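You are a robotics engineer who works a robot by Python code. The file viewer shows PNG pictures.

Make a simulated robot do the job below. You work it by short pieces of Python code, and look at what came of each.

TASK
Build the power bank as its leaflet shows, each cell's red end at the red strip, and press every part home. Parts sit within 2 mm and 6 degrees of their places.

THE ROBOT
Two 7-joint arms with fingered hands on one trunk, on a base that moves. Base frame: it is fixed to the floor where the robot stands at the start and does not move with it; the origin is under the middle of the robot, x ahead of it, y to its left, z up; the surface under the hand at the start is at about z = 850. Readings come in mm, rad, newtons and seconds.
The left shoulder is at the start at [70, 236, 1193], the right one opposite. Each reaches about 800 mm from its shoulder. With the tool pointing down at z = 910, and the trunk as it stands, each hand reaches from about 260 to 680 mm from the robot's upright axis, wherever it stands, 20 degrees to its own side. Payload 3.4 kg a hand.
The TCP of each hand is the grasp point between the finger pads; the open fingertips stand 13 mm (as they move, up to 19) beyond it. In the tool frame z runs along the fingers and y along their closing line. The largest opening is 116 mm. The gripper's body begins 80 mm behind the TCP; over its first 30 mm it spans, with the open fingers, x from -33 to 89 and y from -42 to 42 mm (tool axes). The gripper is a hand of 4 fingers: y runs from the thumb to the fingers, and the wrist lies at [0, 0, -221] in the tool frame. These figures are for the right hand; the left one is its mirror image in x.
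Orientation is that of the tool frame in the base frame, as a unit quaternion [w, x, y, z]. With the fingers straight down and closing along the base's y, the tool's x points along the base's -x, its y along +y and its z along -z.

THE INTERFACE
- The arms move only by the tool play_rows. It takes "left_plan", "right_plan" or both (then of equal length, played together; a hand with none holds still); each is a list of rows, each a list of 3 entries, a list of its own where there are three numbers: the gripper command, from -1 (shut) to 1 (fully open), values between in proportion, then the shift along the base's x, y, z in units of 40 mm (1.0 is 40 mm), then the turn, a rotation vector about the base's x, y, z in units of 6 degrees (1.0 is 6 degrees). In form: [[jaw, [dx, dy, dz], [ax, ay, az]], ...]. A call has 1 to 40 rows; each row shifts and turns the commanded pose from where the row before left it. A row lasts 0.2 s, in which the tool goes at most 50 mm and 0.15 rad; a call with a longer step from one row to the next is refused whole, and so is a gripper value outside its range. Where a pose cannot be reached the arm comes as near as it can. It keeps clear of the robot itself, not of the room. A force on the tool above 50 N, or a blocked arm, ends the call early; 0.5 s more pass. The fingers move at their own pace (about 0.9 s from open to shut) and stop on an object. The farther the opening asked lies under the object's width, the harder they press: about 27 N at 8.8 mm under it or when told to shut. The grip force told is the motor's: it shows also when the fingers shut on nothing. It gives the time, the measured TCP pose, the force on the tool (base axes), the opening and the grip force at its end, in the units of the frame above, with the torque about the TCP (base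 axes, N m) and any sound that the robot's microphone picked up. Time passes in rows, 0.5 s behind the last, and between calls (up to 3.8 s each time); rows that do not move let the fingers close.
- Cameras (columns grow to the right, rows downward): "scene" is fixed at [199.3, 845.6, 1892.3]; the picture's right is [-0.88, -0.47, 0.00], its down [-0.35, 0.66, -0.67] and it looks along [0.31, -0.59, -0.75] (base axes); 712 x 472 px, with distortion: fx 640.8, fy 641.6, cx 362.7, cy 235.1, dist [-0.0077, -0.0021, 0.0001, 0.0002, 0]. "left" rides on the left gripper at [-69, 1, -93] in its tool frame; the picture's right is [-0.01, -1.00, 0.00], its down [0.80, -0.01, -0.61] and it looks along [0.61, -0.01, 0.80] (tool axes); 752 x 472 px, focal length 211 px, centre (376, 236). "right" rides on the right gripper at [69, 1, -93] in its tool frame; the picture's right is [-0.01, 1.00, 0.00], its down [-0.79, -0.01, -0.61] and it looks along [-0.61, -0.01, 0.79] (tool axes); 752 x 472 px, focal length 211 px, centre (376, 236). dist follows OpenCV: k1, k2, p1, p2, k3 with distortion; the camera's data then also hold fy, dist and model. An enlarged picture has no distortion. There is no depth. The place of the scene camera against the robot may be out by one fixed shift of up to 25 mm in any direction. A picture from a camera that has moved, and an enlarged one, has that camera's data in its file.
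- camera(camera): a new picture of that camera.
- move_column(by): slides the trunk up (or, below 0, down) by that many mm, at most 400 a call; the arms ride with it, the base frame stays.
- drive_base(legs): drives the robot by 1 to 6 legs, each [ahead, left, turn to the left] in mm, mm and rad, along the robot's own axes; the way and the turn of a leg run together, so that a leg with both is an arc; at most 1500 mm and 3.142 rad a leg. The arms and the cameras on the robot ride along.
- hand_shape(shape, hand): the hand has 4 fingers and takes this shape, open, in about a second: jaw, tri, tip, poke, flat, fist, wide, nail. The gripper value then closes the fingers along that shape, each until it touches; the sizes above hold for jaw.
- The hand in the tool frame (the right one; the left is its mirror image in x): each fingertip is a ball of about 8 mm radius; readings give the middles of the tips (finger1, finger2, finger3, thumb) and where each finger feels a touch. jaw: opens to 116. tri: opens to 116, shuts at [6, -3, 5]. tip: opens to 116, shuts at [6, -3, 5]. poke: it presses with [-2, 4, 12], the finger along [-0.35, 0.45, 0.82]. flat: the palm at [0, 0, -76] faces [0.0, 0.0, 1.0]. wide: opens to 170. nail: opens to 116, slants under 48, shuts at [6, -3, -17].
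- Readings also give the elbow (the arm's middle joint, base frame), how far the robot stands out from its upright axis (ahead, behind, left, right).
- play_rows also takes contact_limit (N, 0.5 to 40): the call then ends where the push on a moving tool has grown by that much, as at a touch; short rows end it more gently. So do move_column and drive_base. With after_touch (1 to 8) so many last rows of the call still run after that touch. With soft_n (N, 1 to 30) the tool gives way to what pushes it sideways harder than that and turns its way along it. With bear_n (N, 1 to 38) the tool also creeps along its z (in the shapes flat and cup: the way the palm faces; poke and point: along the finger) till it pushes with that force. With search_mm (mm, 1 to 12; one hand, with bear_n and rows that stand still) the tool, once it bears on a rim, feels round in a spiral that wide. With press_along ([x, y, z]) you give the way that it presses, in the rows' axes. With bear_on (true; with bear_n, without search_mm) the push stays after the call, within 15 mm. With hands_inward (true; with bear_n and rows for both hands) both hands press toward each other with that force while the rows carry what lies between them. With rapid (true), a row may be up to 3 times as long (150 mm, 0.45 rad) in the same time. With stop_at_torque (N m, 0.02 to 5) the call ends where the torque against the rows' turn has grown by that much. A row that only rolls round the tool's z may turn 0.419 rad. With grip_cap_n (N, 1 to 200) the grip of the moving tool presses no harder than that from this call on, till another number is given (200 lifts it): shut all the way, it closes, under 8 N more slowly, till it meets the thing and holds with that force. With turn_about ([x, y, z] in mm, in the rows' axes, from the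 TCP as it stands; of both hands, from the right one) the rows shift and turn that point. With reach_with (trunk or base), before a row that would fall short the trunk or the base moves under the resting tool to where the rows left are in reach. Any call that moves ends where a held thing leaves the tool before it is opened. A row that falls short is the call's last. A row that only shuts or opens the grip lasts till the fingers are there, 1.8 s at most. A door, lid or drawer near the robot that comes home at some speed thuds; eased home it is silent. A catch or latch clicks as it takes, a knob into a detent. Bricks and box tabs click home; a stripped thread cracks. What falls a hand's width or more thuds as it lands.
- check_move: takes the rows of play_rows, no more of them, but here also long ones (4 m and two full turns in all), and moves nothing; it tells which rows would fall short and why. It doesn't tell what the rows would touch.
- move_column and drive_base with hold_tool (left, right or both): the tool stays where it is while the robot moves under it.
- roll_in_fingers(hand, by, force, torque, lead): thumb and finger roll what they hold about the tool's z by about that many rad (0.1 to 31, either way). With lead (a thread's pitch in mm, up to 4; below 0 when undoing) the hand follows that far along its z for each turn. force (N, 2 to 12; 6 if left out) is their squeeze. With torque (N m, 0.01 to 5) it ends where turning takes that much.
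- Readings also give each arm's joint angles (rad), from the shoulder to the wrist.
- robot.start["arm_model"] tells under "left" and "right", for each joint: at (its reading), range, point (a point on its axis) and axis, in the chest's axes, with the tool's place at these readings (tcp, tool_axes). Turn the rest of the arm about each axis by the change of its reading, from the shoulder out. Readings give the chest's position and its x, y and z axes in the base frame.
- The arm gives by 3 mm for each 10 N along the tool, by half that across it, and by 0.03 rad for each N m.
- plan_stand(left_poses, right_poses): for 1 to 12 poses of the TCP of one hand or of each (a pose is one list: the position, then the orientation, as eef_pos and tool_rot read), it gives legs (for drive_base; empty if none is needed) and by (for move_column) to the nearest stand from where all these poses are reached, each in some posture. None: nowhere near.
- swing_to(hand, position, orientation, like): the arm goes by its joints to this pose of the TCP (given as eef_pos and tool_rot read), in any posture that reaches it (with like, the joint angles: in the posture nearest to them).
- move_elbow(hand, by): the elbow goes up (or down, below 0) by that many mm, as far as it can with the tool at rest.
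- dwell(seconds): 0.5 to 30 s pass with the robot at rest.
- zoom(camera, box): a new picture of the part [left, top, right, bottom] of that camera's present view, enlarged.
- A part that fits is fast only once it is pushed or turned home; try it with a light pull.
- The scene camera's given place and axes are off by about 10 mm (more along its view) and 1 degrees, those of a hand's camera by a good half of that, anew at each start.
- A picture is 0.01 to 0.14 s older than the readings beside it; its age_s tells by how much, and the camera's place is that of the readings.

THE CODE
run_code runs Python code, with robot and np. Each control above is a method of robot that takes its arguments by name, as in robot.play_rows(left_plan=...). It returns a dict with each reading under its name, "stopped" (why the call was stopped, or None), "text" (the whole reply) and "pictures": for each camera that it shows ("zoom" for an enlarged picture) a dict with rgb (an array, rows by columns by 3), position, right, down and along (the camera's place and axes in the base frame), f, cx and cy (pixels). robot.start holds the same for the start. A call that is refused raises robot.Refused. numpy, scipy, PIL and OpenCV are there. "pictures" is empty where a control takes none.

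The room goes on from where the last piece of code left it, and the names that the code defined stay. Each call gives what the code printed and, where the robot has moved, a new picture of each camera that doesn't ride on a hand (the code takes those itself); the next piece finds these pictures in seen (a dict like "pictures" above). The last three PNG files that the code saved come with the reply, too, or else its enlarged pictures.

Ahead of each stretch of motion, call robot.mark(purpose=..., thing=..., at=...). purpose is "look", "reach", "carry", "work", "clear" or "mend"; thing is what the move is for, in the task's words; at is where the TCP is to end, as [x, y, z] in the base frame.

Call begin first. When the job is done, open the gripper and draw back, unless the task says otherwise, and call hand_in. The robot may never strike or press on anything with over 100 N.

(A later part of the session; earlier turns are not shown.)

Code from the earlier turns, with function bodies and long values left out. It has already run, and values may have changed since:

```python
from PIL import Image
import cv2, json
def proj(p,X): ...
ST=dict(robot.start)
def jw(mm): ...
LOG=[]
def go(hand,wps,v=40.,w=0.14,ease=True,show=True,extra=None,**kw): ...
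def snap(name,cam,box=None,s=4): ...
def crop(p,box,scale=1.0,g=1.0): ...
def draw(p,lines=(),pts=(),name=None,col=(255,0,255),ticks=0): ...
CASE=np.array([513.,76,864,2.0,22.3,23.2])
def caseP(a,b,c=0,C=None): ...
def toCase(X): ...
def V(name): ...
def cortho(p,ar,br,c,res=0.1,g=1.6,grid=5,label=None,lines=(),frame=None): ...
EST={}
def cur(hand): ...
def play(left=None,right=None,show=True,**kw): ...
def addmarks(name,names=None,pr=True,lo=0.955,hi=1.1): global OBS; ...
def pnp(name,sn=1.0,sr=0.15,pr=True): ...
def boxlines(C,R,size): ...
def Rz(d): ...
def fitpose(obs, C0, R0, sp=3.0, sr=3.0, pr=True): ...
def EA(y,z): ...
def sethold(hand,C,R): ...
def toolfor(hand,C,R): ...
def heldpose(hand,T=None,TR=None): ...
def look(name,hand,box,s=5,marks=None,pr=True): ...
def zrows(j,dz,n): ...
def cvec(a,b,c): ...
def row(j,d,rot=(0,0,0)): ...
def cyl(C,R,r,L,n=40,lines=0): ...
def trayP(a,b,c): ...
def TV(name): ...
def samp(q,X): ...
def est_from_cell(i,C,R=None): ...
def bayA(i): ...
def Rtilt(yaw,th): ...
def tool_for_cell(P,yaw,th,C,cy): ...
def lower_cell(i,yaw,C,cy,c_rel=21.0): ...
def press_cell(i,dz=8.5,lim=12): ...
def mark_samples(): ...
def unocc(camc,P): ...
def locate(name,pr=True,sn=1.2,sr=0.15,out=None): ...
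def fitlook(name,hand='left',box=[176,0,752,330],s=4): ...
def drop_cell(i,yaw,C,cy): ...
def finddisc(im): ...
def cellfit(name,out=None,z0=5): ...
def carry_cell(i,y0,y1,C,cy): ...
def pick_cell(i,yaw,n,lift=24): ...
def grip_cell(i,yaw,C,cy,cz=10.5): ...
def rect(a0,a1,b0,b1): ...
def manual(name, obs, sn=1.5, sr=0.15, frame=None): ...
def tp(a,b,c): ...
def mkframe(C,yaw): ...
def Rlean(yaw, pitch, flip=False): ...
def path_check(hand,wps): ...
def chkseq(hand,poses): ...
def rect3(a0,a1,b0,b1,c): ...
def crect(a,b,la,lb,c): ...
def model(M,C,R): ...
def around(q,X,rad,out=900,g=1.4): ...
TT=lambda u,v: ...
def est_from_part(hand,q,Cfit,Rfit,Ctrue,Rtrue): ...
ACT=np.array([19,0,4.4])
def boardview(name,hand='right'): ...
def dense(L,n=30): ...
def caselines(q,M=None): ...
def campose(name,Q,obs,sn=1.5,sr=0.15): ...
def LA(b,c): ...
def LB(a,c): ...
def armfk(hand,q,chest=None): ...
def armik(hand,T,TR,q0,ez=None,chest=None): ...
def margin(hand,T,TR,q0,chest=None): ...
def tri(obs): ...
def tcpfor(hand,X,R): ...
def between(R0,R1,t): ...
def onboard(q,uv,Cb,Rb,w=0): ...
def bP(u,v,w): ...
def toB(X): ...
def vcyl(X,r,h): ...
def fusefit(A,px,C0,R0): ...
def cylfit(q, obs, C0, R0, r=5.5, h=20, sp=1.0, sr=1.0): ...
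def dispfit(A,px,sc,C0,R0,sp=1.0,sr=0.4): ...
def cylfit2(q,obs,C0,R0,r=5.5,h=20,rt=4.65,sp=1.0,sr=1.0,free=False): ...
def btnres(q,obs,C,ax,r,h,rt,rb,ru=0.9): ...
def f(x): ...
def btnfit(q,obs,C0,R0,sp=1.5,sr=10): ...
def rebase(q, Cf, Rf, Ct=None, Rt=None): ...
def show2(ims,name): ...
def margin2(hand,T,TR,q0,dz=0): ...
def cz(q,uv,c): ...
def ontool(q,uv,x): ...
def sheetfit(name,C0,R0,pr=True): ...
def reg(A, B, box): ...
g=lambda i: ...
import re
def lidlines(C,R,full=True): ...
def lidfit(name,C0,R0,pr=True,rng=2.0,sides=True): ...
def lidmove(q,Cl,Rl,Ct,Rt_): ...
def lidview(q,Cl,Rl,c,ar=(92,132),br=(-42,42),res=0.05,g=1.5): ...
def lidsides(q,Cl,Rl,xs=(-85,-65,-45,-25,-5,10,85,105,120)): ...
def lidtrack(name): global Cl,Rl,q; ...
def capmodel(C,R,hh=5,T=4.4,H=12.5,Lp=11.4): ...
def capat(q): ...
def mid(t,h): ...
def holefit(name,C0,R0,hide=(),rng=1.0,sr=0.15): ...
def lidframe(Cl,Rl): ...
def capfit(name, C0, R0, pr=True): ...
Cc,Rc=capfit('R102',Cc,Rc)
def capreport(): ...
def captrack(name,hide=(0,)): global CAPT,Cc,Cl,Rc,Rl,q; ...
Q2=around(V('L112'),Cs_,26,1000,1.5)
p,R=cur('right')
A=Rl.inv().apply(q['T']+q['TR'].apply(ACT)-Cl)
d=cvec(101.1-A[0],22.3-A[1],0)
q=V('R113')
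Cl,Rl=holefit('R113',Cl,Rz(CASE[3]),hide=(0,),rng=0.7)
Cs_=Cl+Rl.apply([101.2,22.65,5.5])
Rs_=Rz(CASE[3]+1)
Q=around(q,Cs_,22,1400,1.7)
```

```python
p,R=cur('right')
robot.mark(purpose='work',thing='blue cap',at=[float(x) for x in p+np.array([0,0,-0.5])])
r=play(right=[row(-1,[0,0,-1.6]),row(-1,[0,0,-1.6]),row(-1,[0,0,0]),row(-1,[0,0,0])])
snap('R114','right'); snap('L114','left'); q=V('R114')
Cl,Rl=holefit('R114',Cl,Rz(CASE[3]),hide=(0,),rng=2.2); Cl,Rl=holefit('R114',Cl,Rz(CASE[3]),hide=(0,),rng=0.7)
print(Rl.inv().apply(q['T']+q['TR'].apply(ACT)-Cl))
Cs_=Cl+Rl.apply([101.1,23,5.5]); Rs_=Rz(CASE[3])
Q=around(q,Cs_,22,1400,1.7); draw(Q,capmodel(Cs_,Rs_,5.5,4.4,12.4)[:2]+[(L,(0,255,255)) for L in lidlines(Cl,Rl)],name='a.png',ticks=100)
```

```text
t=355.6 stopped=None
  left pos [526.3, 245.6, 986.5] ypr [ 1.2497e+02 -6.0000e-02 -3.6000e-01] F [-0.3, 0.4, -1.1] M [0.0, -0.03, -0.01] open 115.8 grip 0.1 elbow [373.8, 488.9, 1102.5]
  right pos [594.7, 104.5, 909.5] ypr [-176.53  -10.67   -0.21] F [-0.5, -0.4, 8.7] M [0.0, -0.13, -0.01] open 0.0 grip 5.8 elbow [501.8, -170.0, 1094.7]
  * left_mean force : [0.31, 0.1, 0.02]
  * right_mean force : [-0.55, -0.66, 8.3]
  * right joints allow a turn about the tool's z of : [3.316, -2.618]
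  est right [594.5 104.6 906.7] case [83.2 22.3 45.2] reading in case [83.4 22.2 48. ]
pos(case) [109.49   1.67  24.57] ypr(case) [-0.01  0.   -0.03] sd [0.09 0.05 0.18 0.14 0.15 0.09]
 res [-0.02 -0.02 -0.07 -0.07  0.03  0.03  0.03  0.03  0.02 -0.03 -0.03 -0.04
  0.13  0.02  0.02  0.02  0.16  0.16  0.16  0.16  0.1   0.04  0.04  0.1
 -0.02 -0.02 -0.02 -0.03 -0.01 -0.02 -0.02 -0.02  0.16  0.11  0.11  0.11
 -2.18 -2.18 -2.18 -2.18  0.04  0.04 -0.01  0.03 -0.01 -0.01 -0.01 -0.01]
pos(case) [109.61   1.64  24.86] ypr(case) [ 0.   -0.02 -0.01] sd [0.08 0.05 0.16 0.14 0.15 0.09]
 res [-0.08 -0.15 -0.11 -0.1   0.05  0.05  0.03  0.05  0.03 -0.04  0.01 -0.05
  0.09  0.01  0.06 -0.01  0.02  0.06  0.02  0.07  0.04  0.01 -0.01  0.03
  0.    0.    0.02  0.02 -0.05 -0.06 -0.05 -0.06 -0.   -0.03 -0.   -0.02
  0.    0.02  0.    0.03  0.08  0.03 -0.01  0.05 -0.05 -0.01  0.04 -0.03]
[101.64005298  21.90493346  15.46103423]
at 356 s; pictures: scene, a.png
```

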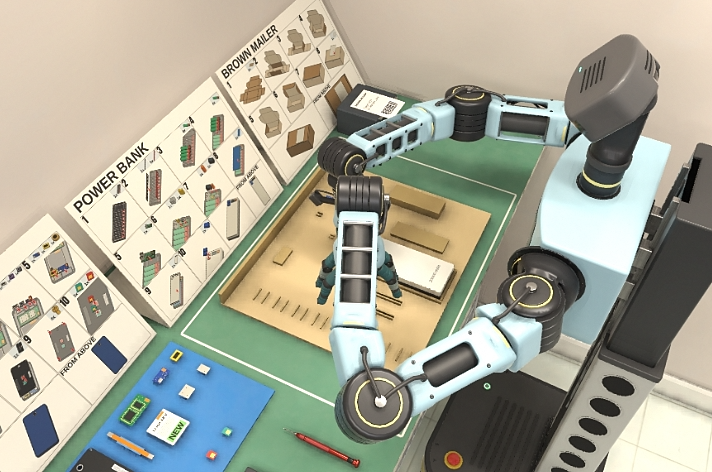

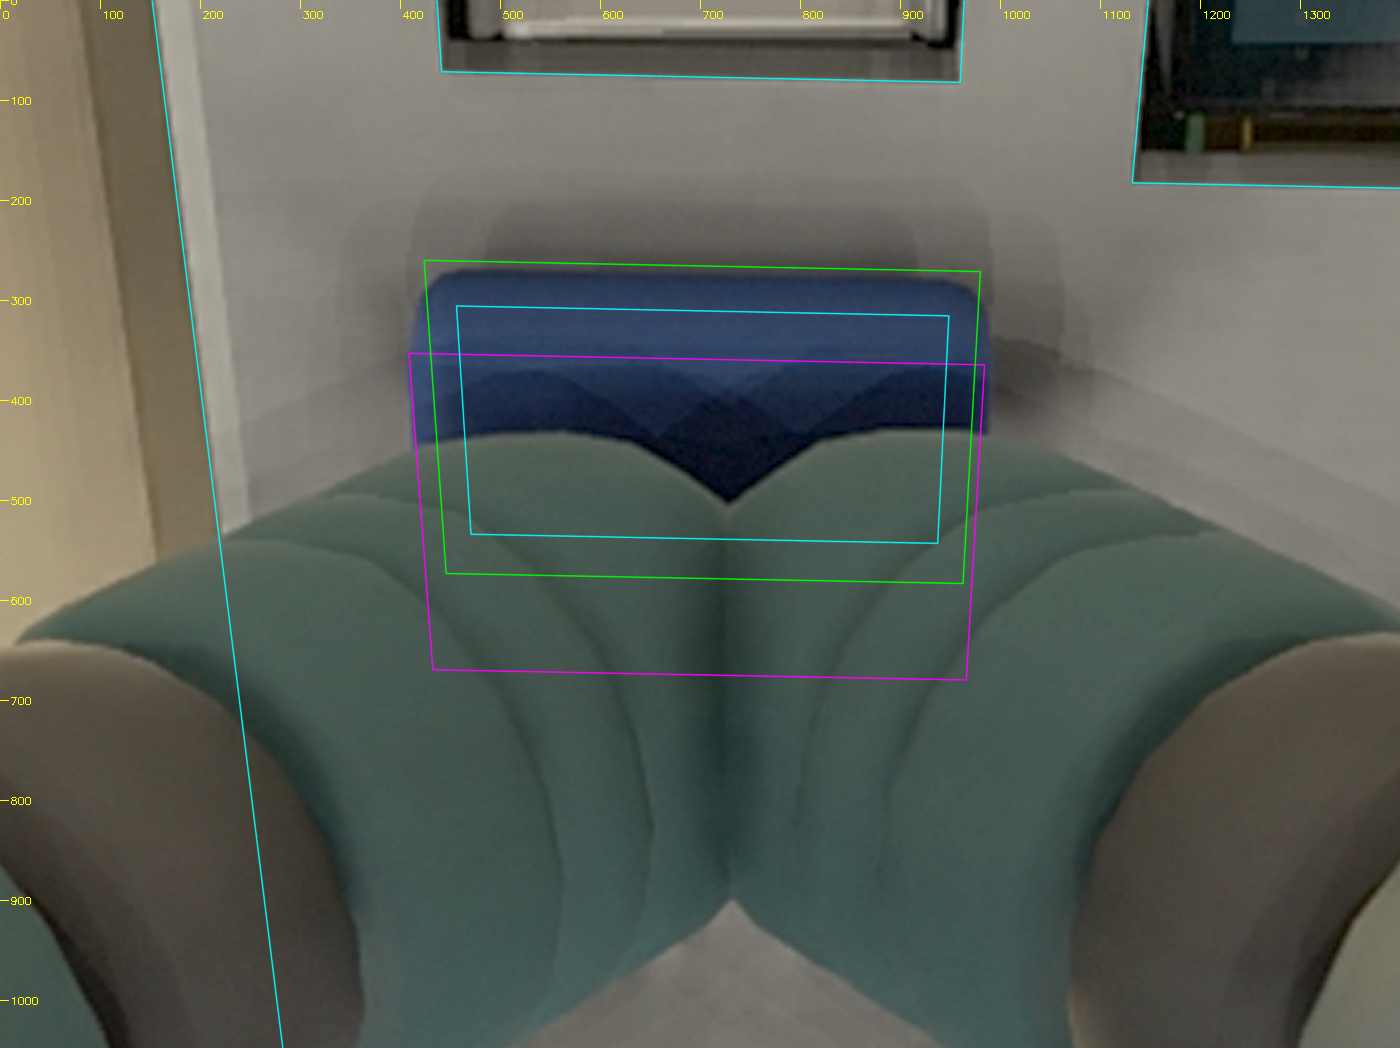

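```python
for i,(a,kw,t) in enumerate(LOG):
    m=re.search(r'heard[^\n]*',t)
    if m:
        h='right' if 'right_plan' in a else 'left'
        dz=sum(w[1][2] for w in a[h+'_plan'])*40
        print(i,re.search(r'time: [\d.]+',t).group(0),m.group(0),h,'n',len(a[h+'_plan']),'dz',round(dz,1),'jaw',round(a[h+'_plan'][0][0],2),round(a[h+'_plan'][-1][0],2),kw,re.search(h+r'_contact_force[^\n]*',t).group(0)[-20:], 'STOP' if 'stopped in' in t else '')
print(len(LOG)); print(LOG[-1][2][-900:])
```

```text
6 time: 12.8 heard: snap left n 8 dz -6.0 jaw -1 -1.0 {'contact_limit': 14} e: [-1.9, 2.1, 12.7] 
8 time: 14.9 heard: pop left n 4 dz 3.0 jaw -1 -1.0 {} ce: [0.5, 0.2, -0.9] 
10 time: 17.5 heard: snap left n 7 dz -13.5 jaw -1.0 -1.0 {'contact_limit': 5} ce: [-1.4, 0.8, 2.4] 
22 time: 36.5 heard: snap left n 7 dz -6.8 jaw -0.79 -0.79 {'contact_limit': 9} e: [-0.2, -1.3, 8.4] 
30 time: 52.8 heard: snap left n 6 dz -2.5 jaw -0.72 -0.97 {'grip_cap_n': 8} rce: [0.4, 0.4, 5.9] 
36 time: 67.1 heard: snap left n 6 dz -3.4 jaw -0.72 -0.97 {'grip_cap_n': 8} rce: [0.6, 0.1, 8.3] 
42 time: 81.0 heard: snap left n 6 dz -4.0 jaw -0.72 -0.97 {'grip_cap_n': 8} ce: [0.9, -0.3, 7.5] 
51 time: 98.0 heard: snap left n 6 dz -3.8 jaw -0.72 -0.97 {'grip_cap_n': 8} rce: [0.0, 1.2, 9.0] 
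59 time: 118.3 heard: snap left n 6 dz -4.0 jaw -0.72 -0.97 {'grip_cap_n': 8} rce: [0.5, 0.2, 5.6] 
66 time: 131.4 heard: snap left n 6 dz -4.8 jaw -0.72 -0.97 {'grip_cap_n': 8} rce: [0.7, 0.4, 8.5] 
72 time: 147.4 heard: snap left n 6 dz -3.3 jaw -0.72 -0.97 {'grip_cap_n': 8} ce: [0.5, -0.5, 7.9] 
78 time: 162.9 heard: snap left n 6 dz -2.8 jaw -0.72 -0.97 {'grip_cap_n': 8} e: [-1.4, 0.3, 10.7] 
89 time: 188.6 heard: snap right n 5 dz -5.0 jaw -1.0 -1.0 {'contact_limit': 7} rce: [0.5, 1.0, 0.0] STOP
101 time: 211.5 heard: snap left n 6 dz -8.0 jaw -1.0 -1.0 {'contact_limit': 7} ce: [-0.1, 2.2, 2.5] STOP
108 time: 224.7 heard: snap right n 6 dz -9.0 jaw -1.0 -1.0 {'contact_limit': 7} e: [-1.1, -0.4, 3.2] STOP
119 time: 244.7 heard: snap left n 5 dz -5.0 jaw -1.0 -1.0 {'contact_limit': 6} e: [-0.3, -0.2, 0.1] STOP
126 time: 257.9 heard: snap right n 6 dz -9.0 jaw -1.0 -1.0 {'contact_limit': 7} ce: [-0.2, 1.1, 2.0] STOP
142 time: 283.4 heard: pop, pop right n 5 dz 0.0 jaw -0.34 -0.07 {} ce: [0.0, 10.2, 1.7] 
150 time: 299.3 heard: snap, snap right n 10 dz -11.0 jaw 0.0 0.0 {'contact_limit': 14} e: [-0.2, -0.2, 2.9] STOP
165 time: 327.2 heard: snap right n 9 dz 19.0 jaw 0.38 -0.41 {} rce: [0.1, 0.4, 0.1] 
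185
4.2]]
left_joint angles: [1.417, 1.148, -1.049, 2.244, -1.386, 1.908, 1.723]
left_elbow: [373.8, 488.9, 1102.5]
right_eef_pos: [594.7, 104.5, 909.5]
right_tool_rot: [0.001, 0.995, 0.03, -0.093]
right_contact_force: [-0.5, -0.4, 8.7]
right_mean force: [-0.55, -0.66, 8.3]
right_moment: [0.0, -0.13, -0.01]
right_opening: 0.0
right_grip_force: 5.8
right_shape: jaw
right_fingertips: [[19.7, 5.9, 4.6], [-18.6, 5.6, 5.6], [-18.8, -6.2, 5.2], [19.3, -5.5, 4.3]]
right_joint angles: [1.491, -0.101, -1.4, 1.138, -1.545, 1.765, -0.384]
right_elbow: [501.8, -170.0, 1094.7]
right joints allow a turn about the tool's z of: [3.316, -2.618]
trunk travel left (down, up): [-616.0, 324.0]
robot x, y, heading: [167.7, 13.3, -0.003]
stands out: [545.0, 263.0, 547.0, 292.0]
chest position: [168.4, 14.4, 1109.3]
chest axes: [[1.0, -0.0046, -0.0014], [0.0046, 1.0, -0.0012], [0.0014, 0.0012, 1.0]]
stops so far: 1
at 356 s; pictures: none, as the robot has not moved
```

```python
p,R=cur('right')
robot.mark(purpose='work',thing='blue cap',at=[float(x) for x in ST['right_eef_pos']])
keep=p+np.array([0,0,-3.6])
r=play(right=[row(-1,[0,0,-1.8]),row(-1,[0,0,-1.8]),row(-1,[0,0,0]),row(-1,[0,0,0])]); EST['right']=(keep,R)
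snap('R115','right'); q=V('R115')
Cl,Rl=holefit('R115',Cl,Rz(CASE[3]),hide=(0,),rng=2.2); Cl,Rl=holefit('R115',Cl,Rz(CASE[3]),hide=(0,),rng=0.7)
print(Rl.inv().apply(q['T']+q['TR'].apply(ACT)-Cl))
Cs_=Cl+Rl.apply([101.1,23,5.5]); Rs_=Rz(CASE[3])
Q=around(q,Cs_,22,1400,1.7); draw(Q,capmodel(Cs_,Rs_,5.5,4.4,12.4)[:2]+[(L,(0,255,255)) for L in lidlines(Cl,Rl)],name='a.png',ticks=100)
```

```text
t=356.5 stopped=None
  left pos [526.0, 245.2, 986.6] ypr [ 1.2497e+02 -6.0000e-02 -3.6000e-01] F [-0.3, 0.1, -0.2] M [-0.01, -0.02, -0.02] open 115.8 grip 0.0 elbow [373.8, 488.9, 1102.5]
  right pos [594.6, 104.5, 908.9] ypr [-176.52  -10.33   -0.31] F [-1.4, -2.8, 15.7] M [-0.05, -0.34, -0.05] open 0.0 grip 6.2 elbow [501.8, -170.0, 1094.7]
  * left_mean force : [0.37, 0.04, 0.04]
  * right_mean force : [-0.02, -1.49, 16.78]
  * right_touch : [[22.0, 3.9, 10.0], None, None, None]
  * right joints allow a turn about the tool's z of : [3.316, -2.618]
  est right [594.6 104.5 908.9] case [83.3 22.2 47.4] reading in case [83.3 22.2 47.4]
pos(case) [109.49   1.86  23.56] ypr(case) [0.08 0.   0.04] sd [0.08 0.05 0.17 0.14 0.15 0.09]
 res [-0.05 -0.1  -0.1  -0.1   0.04  0.04  0.04  0.04 -0.02 -0.01 -0.01 -0.
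  0.08  0.03  0.03 -0.01  2.3   2.36  0.01  0.02 -0.03 -0.03 -0.05 -0.04
  0.02 -0.02 -0.04 -0.03 -0.07 -0.06 -0.08 -0.07 -0.12 -0.06 -0.02 -0.02
 -0.01 -0.01  0.04  0.09  0.04  0.05 -0.02  0.04 -0.01 -0.01]
pos(case) [109.45   1.89  23.48] ypr(case) [0.06 0.   0.02] sd [0.08 0.05 0.16 0.14 0.15 0.09]
 res [-0.08 -0.07 -0.14 -0.04  0.05  0.05  0.04  0.04 -0.04 -0.01 -0.05 -0.01
  0.07  0.01  0.05 -0.01  0.03  0.07  0.02 -0.01  0.03 -0.04  0.04 -0.01
  0.03 -0.07 -0.03 -0.04 -0.01 -0.02 -0.01 -0.02 -0.02 -0.04 -0.03 -0.02
  0.02  0.02  0.01  0.05  0.01  0.06  0.02  0.07 -0.01  0.04 -0.   -0.03]
[101.39772616  21.93759522  15.25384112]
at 357 s; pictures: scene, a.png
```

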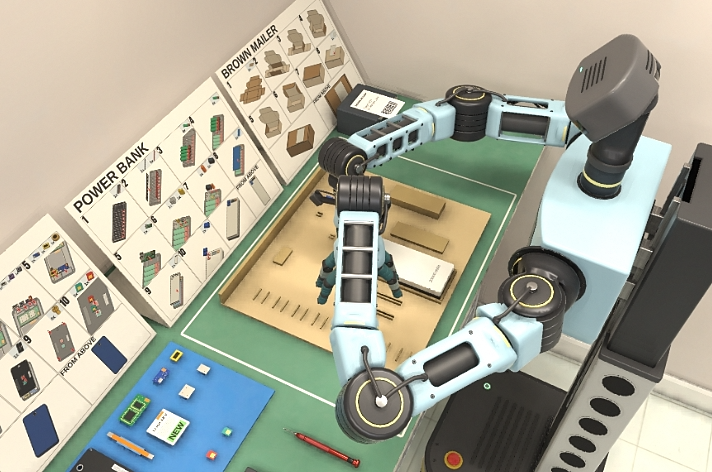

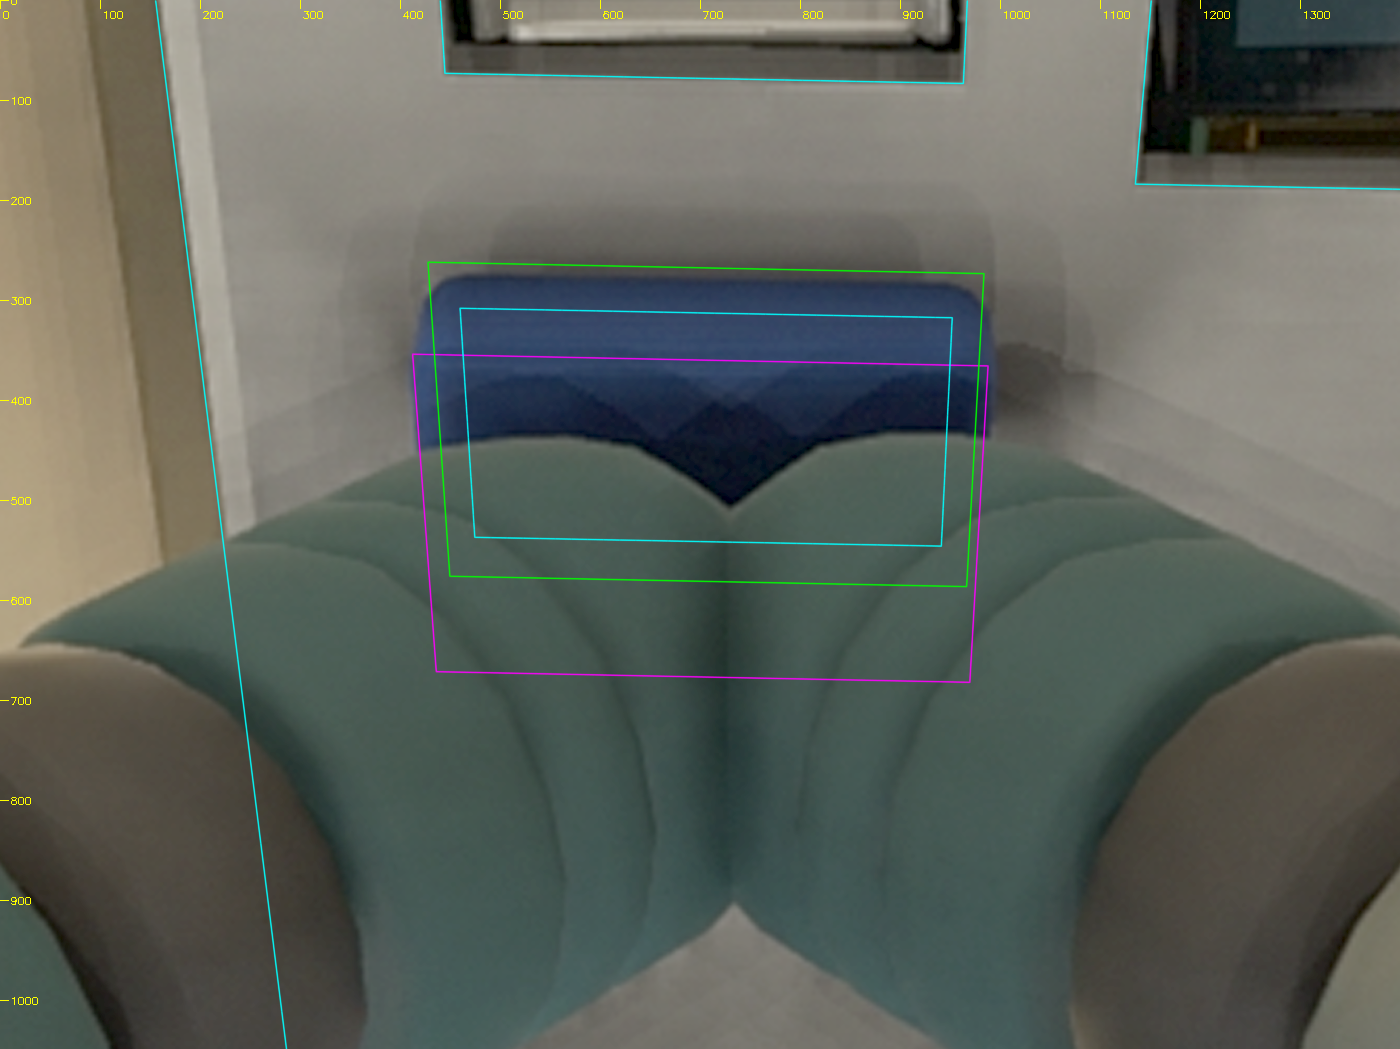

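```python
p,R=cur('right')
robot.mark(purpose='clear',thing='blue cap',at=[float(x) for x in p+np.array([0,0,22])])
r=play(right=[row(-1,[0,0,5]),row(-1,[0,0,7]),row(jw(14),[0,0,6]),row(jw(30),[0,0,3])])
snap('R116','right'); snap('L116','left'); q=V('R116')
Cl,Rl=holefit('R116',Cl,Rz(CASE[3]),hide=(0,),rng=2.2); Cl,Rl=holefit('R116',Cl,Rz(CASE[3]),hide=(0,),rng=0.7)
Cs_=Cl+Rl.apply([101.1,23,5.5]); Rs_=Rz(CASE[3])
Q=around(q,Cs_,22,1400,1.7); draw(Q,capmodel(Cs_,Rs_,5.5,4.4,12.4)[:2]+[(L,(0,255,255)) for L in lidlines(Cl,Rl)],name='a.png',ticks=100)
Q2=around(V('L116'),Cs_,26,1000,1.5); draw(Q2,name='b.png',ticks=100)
```

```text
t=357.9 stopped=None
  left pos [527.5, 246.4, 985.6] ypr [ 1.2497e+02 -6.0000e-02 -3.6000e-01] F [0.6, -0.4, -1.1] M [-0.05, 0.02, 0.02] open 115.8 grip 0.1 elbow [373.8, 488.9, 1102.5]
  right pos [594.0, 104.9, 923.5] ypr [-176.62  -11.01   -0.44] F [0.1, -0.4, -0.2] M [0.01, -0.02, -0.02] open 30.3 grip 0.0 elbow [504.5, -167.9, 1099.0]
  * right joints allow a turn about the tool's z of : [3.316, -2.618]
  est right [594.5 104.6 924.1] case [83.2 22.3 62.6] reading in case [82.7 22.7 62. ]
pos(case) [108.83   1.46  24.88] ypr(case) [-0.04 -0.01 -0.03] sd [0.08 0.05 0.19 0.14 0.15 0.09]
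 res [-0.09 -0.04 -0.04 -0.09  0.04  0.04  0.04  0.03 -0.   -0.01 -0.01 -0.01
 -0.09  0.06  0.05  0.05  0.14  0.13  0.13  0.13  0.07  0.01  0.06  0.06
  0.01 -0.05 -0.   -0.01 -0.   -0.01 -0.01 -0.02  0.06  0.11  0.11  0.06
 -2.28 -2.28 -2.28  0.01  0.06  0.01  0.05 -0.03 -0.03  0.02 -0.03]
pos(case) [108.92   1.45  25.14] ypr(case) [-0.03 -0.02 -0.03] sd [0.08 0.05 0.18 0.14 0.15 0.09]
 res [-0.12 -0.09 -0.07 -0.13  0.    0.09  0.05  0.03  0.02  0.06  0.01 -0.04
 -0.08  0.08  0.03  0.06  0.06  0.09  0.04  0.    0.04  0.02  0.02 -0.02
  0.04 -0.06 -0.01 -0.   -0.05 -0.06 -0.03 -0.03 -0.03 -0.03 -0.    0.03
  0.02 -0.   -0.02  0.03  0.01  0.07  0.02  0.09 -0.06 -0.01 -0.03  0.  ]
at 358 s; pictures: scene, a.png, b.png
```

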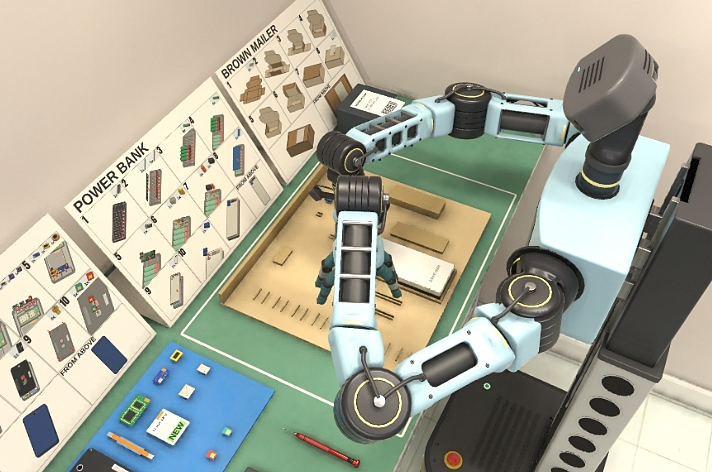

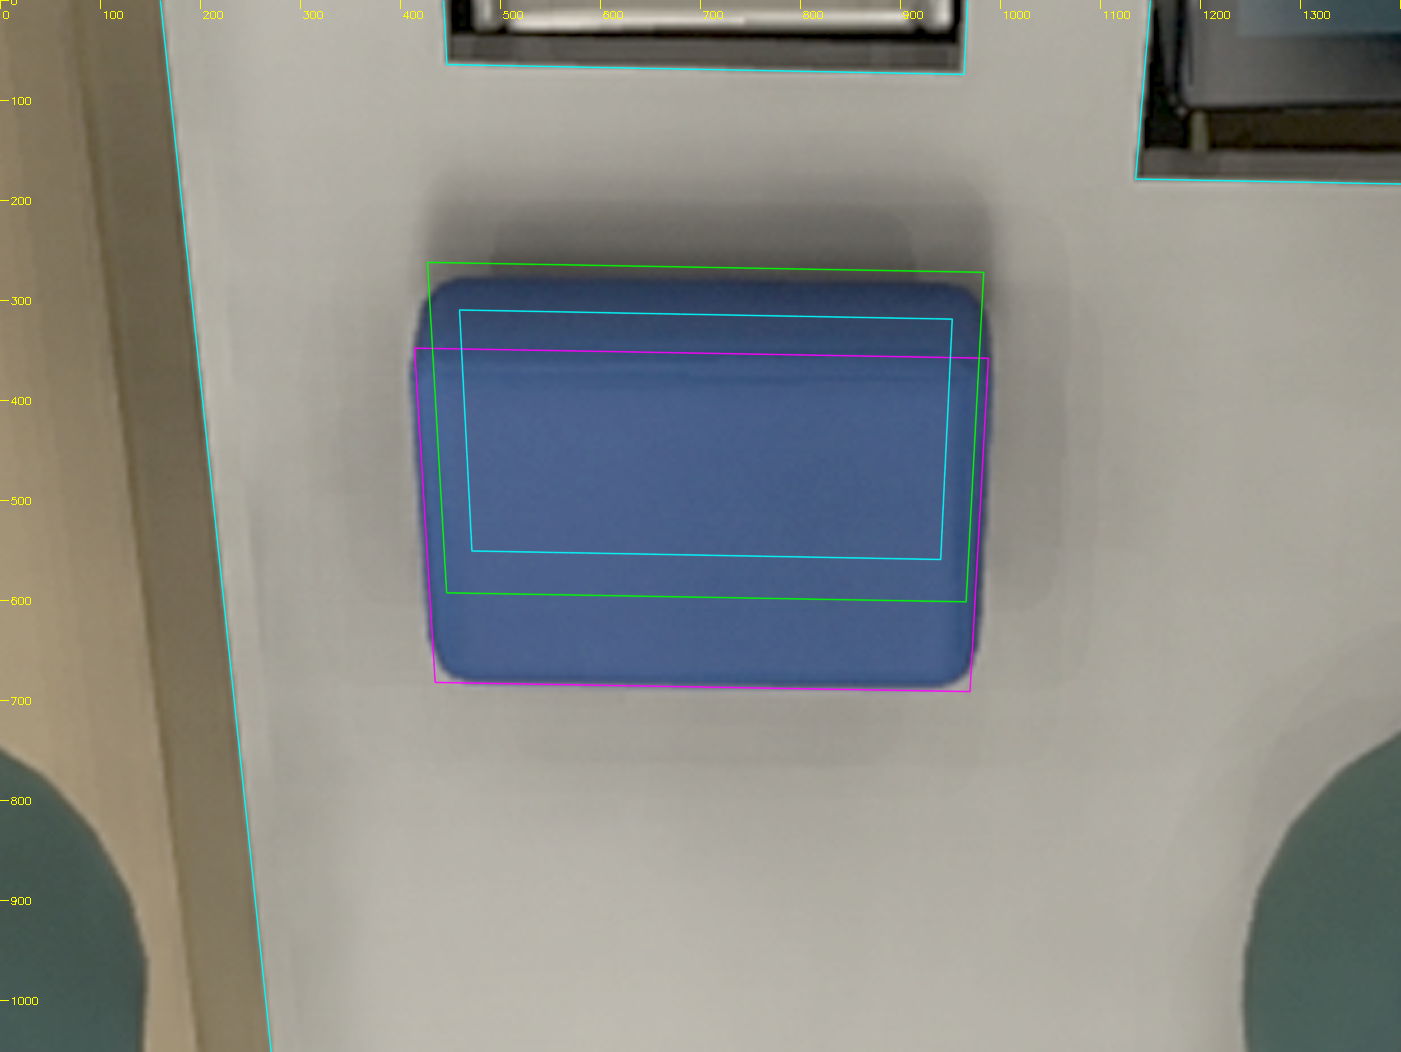

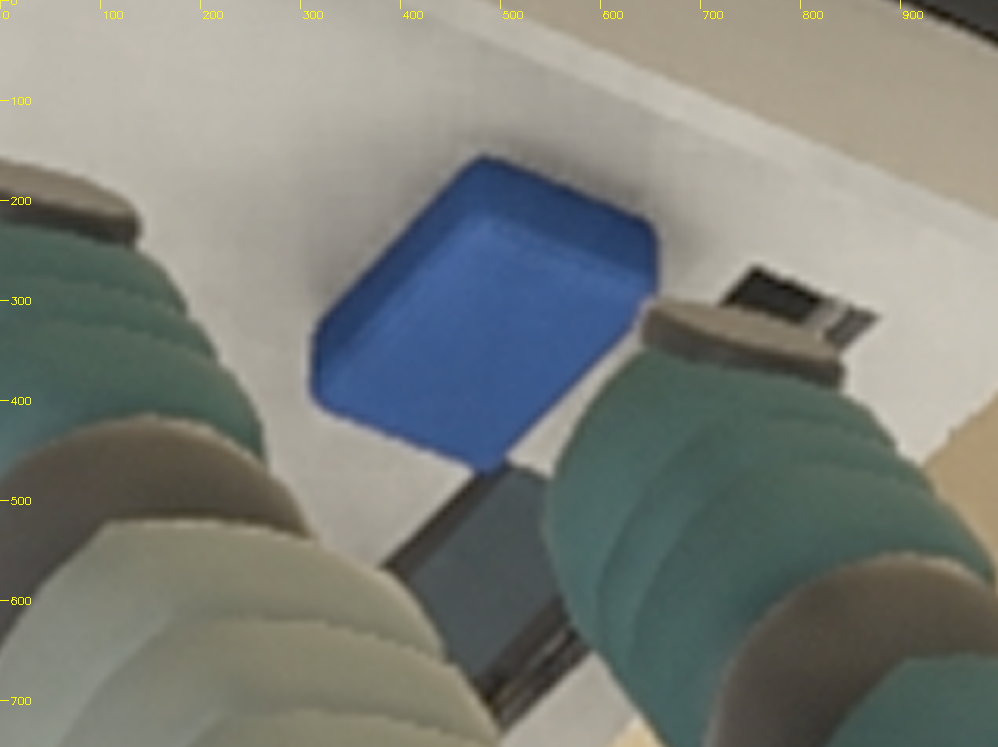

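```python
qL=V('L116'); Q2=around(qL,Cs_+cvec(8,-12,-5),36,1500,1.5)
draw(Q2,capmodel(Cs_,Rs_,5.5,4.4,12.4)[:2]+[(L,(0,255,255)) for L in lidlines(Cl,Rl)],name='b.png',ticks=100)
print(toCase(qL['position']))
```

```text
[-17.58082494 217.65120379 204.9438035 ]
at 358 s; pictures: b.png
```

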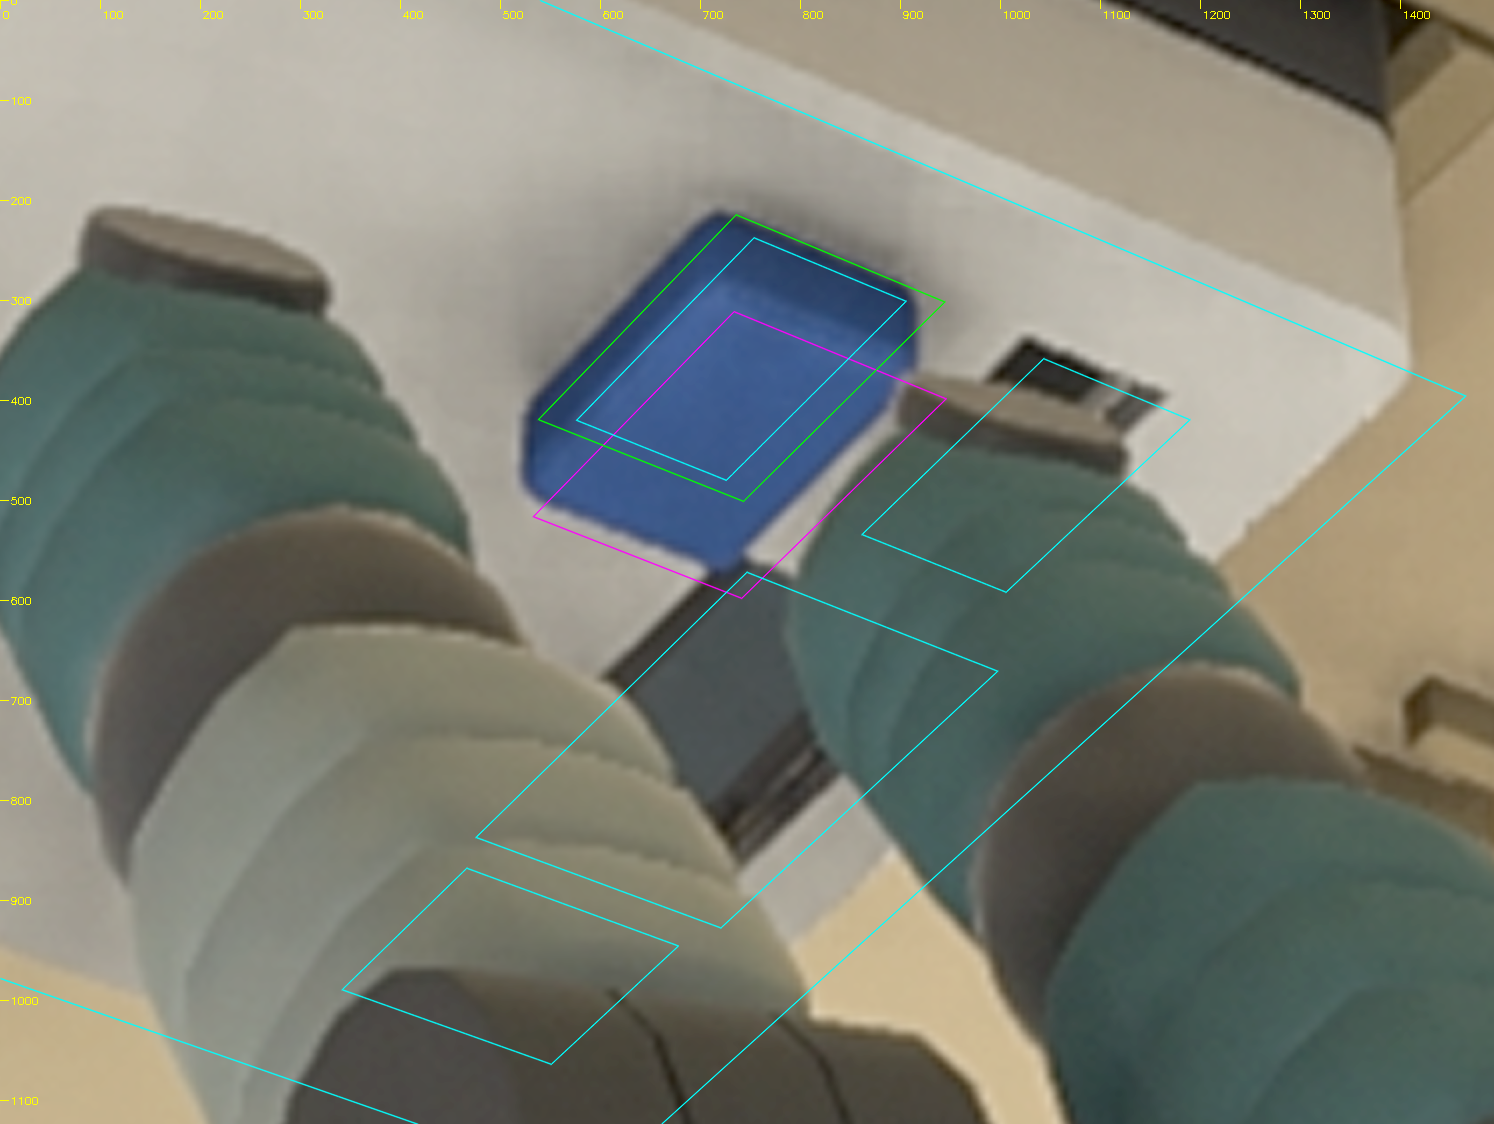

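```python
def samecrop(nA,nB,X,rad,out,g,regbox):
    vA=V(nA); uv=proj(vA,X); dd=(X-vA['position'])@vA['along']; h=rad*vA['f']/dd; box=[uv[0]-h,uv[1]-h*0.75,uv[0]+h,uv[1]+h*0.75]
    A=crop(vA,box,out/(2*h),g); B=crop(V(nB),box,out/(2*h),g)
    s,cc=reg(A['rgb'],B['rgb'],regbox); print(s,cc)
    Bw=cv2.warpAffine(B['rgb'],np.array([[1,0,s[0]],[0,1,s[1]]],np.float32),B['rgb'].shape[1::-1],flags=cv2.INTER_CUBIC|cv2.WARP_INVERSE_MAP)
    B=dict(A); B['rgb']=Bw
    return A,B
A,B=samecrop('L91','L116',caseP(115,39,12),32,1200,2.2,(900,330,1190,560))
show2([A['rgb'],B['rgb']],'a.png')
fr=lambda A_,B_,c: caseP(-B_,c+0*A_,A_)
show2([cortho(v,(-4,30),(-136,-90),39.2,0.05,1.0,2,frame=fr) for v in (A,B)],'b.png')
```

```text
[-5.581005   -0.05161318] 0.9261220119158847
at 358 s; pictures: b.png
```

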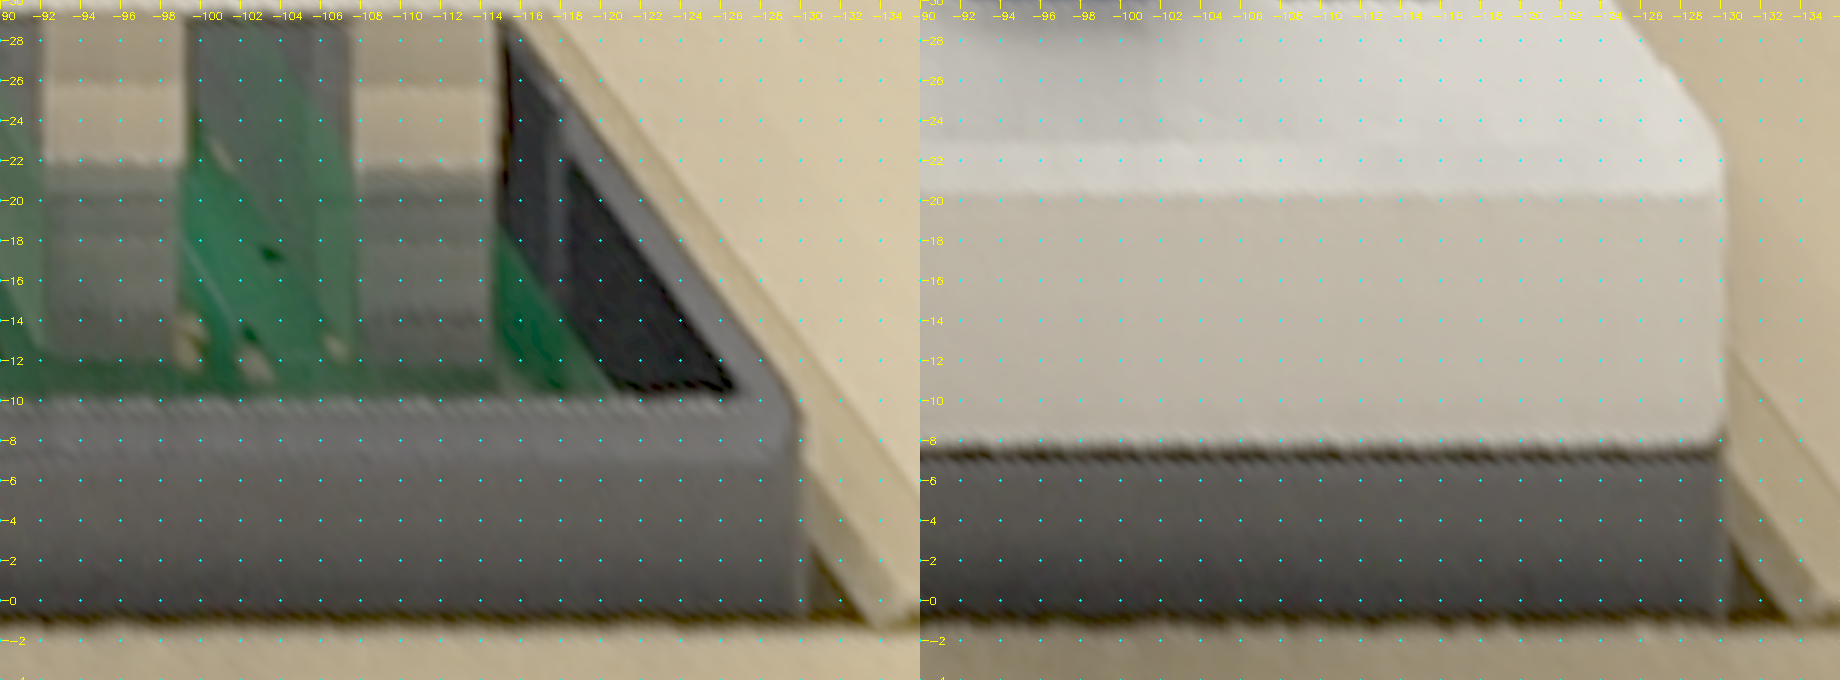

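```python
p,R=cur('right')
A=Rl.inv().apply(q['T']+q['TR'].apply(ACT)-Cl); print(A)
d=cvec(101.1-A[0],23-1.5-A[1],12.0-A[2])
robot.mark(purpose='work',thing='blue cap',at=[float(x) for x in p+d+cvec(0,-3.5,0)])
r=go('right',[(p+d,None,jw(21))],v=6,contact_limit=3)
r=play(right=[row(jw(21),cvec(0,-0.7,0)) for _ in range(8)],contact_limit=1.5)
snap('R117','right'); q=V('R117')
Cl,Rl=holefit('R117',Cl,Rz(CASE[3]),hide=(0,),rng=2.2); Cl,Rl=holefit('R117',Cl,Rz(CASE[3]),hide=(0,),rng=0.7)
print(Rl.inv().apply(q['T']+q['TR'].apply(ACT)-Cl))
Cs_=Cl+Rl.apply([101.1,23,5.5]); Rs_=Rz(CASE[3])
Q=around(q,Cs_,22,1400,1.7); draw(Q,capmodel(Cs_,Rs_,5.5,4.4,12.4)[:2]+[(L,(0,255,255)) for L in lidlines(Cl,Rl)],name='a.png',ticks=100)
```

```text
[101.07751929  22.65525271  29.82101349]
t=359.3 stopped=None
  left pos [527.4, 246.5, 985.5] ypr [ 1.2497e+02 -6.0000e-02 -3.6000e-01] F [0.4, 0.4, 0.5] M [0.01, -0.04, 0.02] open 115.8 grip 0.0 elbow [373.8, 488.9, 1102.5]
  right pos [594.9, 103.7, 904.8] ypr [-176.62  -10.9    -0.44] F [-1.1, -0.1, -0.2] M [0.02, -0.03, 0.02] open 20.7 grip 0.1 elbow [501.8, -169.0, 1089.5]
  * right joints allow a turn about the tool's z of : [3.316, -2.618]
  est right [594.6 103.4 906.3] case [83.2 21.2 44.8] reading in case [83.5 21.4 43.3]
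t=361.7 stopped=stopped in row 8 (right hand): the force on the tool changed by as much as was asked; the commanded pose now lies on the row's line, as far along as the tool got
  left pos [527.4, 246.5, 985.5] ypr [ 1.2497e+02 -6.0000e-02 -3.6000e-01] F [0.2, 0.4, 0.3] M [-0.03, -0.03, 0.0] open 115.8 grip 0.0 elbow [373.8, 488.9, 1102.5]
  right pos [594.8, 99.4, 905.7] ypr [-176.51  -10.9    -0.33] F [-0.6, 0.5, 0.3] M [-0.01, 0.0, 0.0] open 21.8 grip 0.2 elbow [505.1, -180.6, 1092.2]
  * right_touch : [None, None, None, [18.7, -14.7, 8.9]]
  * right joints allow a turn about the tool's z of : [3.316, -2.618]
  * stopped in row 8 (right hand) : the force on the tool changed by as much as was asked; the commanded pose now lies on the row's line, as far along as the tool got
  est right [594.8  99.4 905.7] case [83.3 17.1 44.2] reading in case [83.3 17.1 44.2]
pos(case) [109.13   1.46  24.39] ypr(case) [ 0.03 -0.02  0.02] sd [0.08 0.04 0.15 0.13 0.15 0.09]
 res [-0.05 -0.05 -0.05 -0.05 -0.    0.05  0.    0.   -0.01  0.04 -0.01 -0.
 -0.31  0.1   0.05  0.05  0.06  0.06  0.06  0.01 -0.02  0.04 -0.01 -0.01
 -0.   -0.05  0.01  0.01 -0.05 -0.05 -0.05  0.01 -0.04 -0.04 -0.04 -0.04
  0.03  0.03  0.03  0.03  0.09  0.05  0.05  0.05 -0.02 -0.02 -0.01 -0.01]
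pos(case) [109.14   1.46  24.4 ] ypr(case) [ 0.02 -0.01  0.02] sd [0.08 0.04 0.15 0.13 0.15 0.09]
 res [-0.01 -0.03 -0.04 -0.06 -0.02  0.04  0.    0.   -0.04 -0.    0.01 -0.03
 -0.04  0.09  0.04  0.06  0.08  0.08  0.08  0.01  0.02  0.    0.02 -0.03
 -0.03 -0.03 -0.01 -0.01 -0.03 -0.04 -0.04 -0.05 -0.01 -0.07 -0.03 -0.01
  0.01 -0.04  0.01 -0.01  0.05  0.1   0.05  0.01 -0.02  0.03 -0.02 -0.03]
[101.06936748  16.77205213  11.66781921]
at 362 s; pictures: scene, a.png
```

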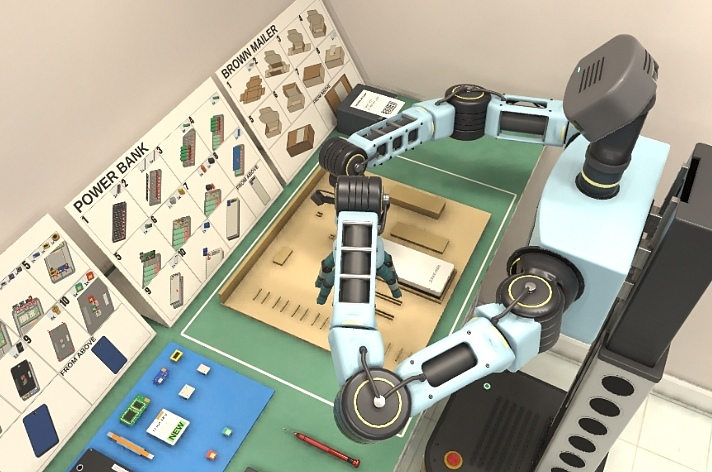

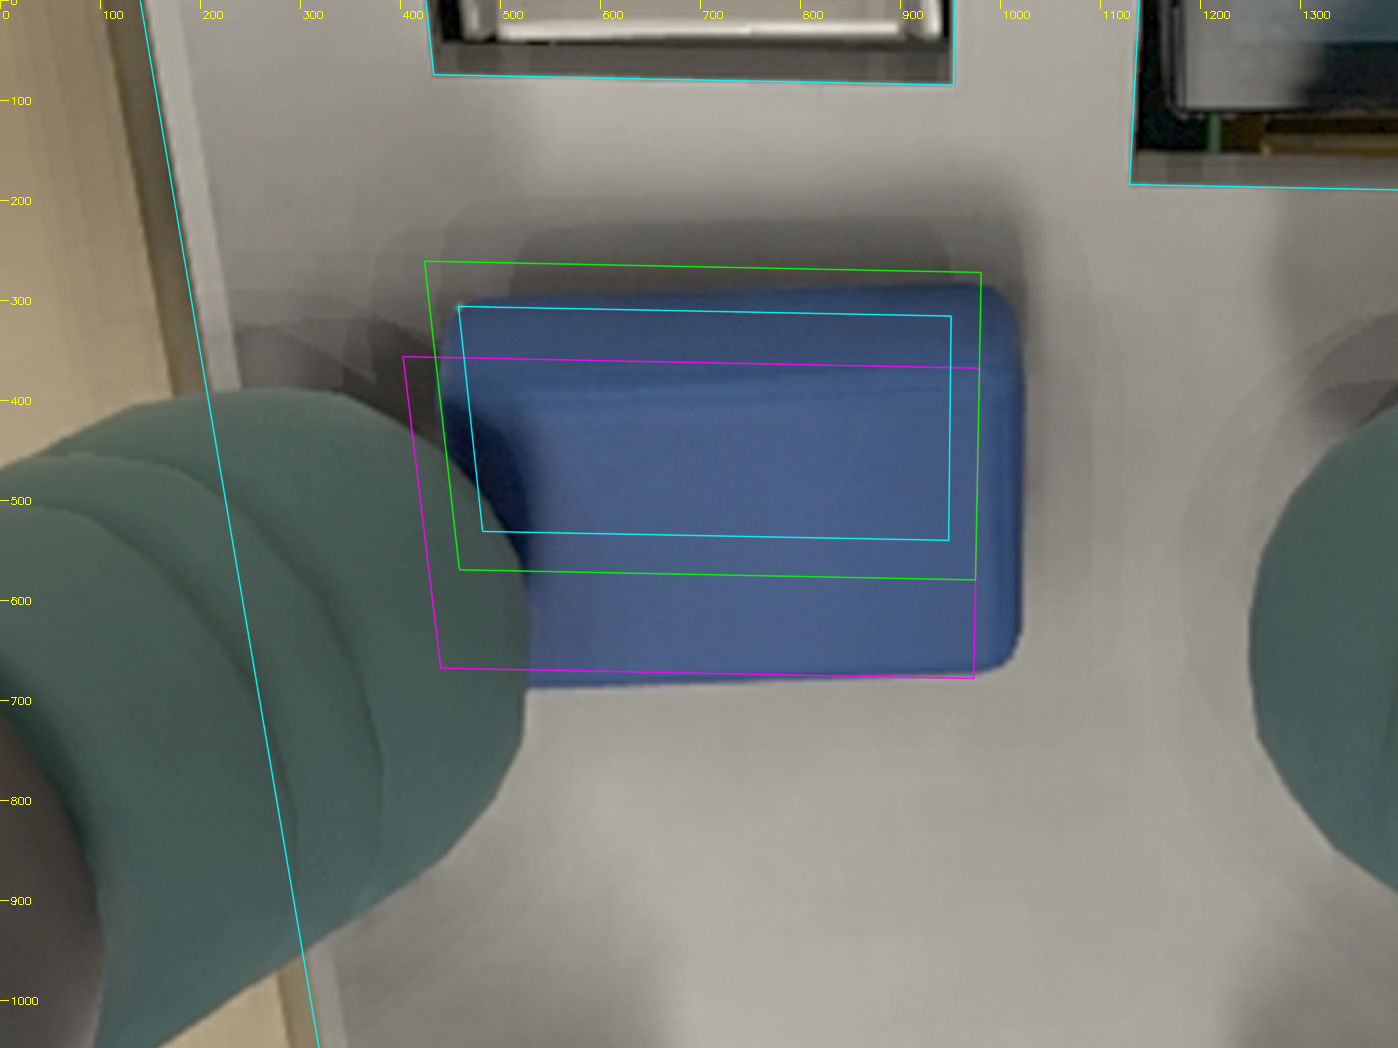

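```python
snap('L117','left')
X=caseP(105,22,28); ims=[]
for n in ('L112','L113','L114','L116','L117'):
    A_,B_=samecrop('L116',n,X,36,1200,1.6,(950,10,1190,240))
    ims.append(B_['rgb'][120:620,330:830])
ims=[np.ascontiguousarray(i) for i in ims]
for i in ims:
    for y in range(0,500,50): 
        for x in range(0,500,50): cv2.circle(i,(x,y),1,(255,255,0),-1)
Image.fromarray(np.vstack([np.hstack(ims[:3]),np.hstack(ims[3:]+[0*ims[0]])])).save('a.png')
```

```text
[0.26427114 0.830202  ] 0.9929283017328525
[0.45363462 3.181855  ] 0.9891940789206206
[8.6067295 1.2114356] 0.9945255037077385
[-1.373773e-07  7.131966e-09] 0.9999999587884096
[0.60893   2.4339867] 0.9896119195289304
at 362 s; pictures: a.png
```

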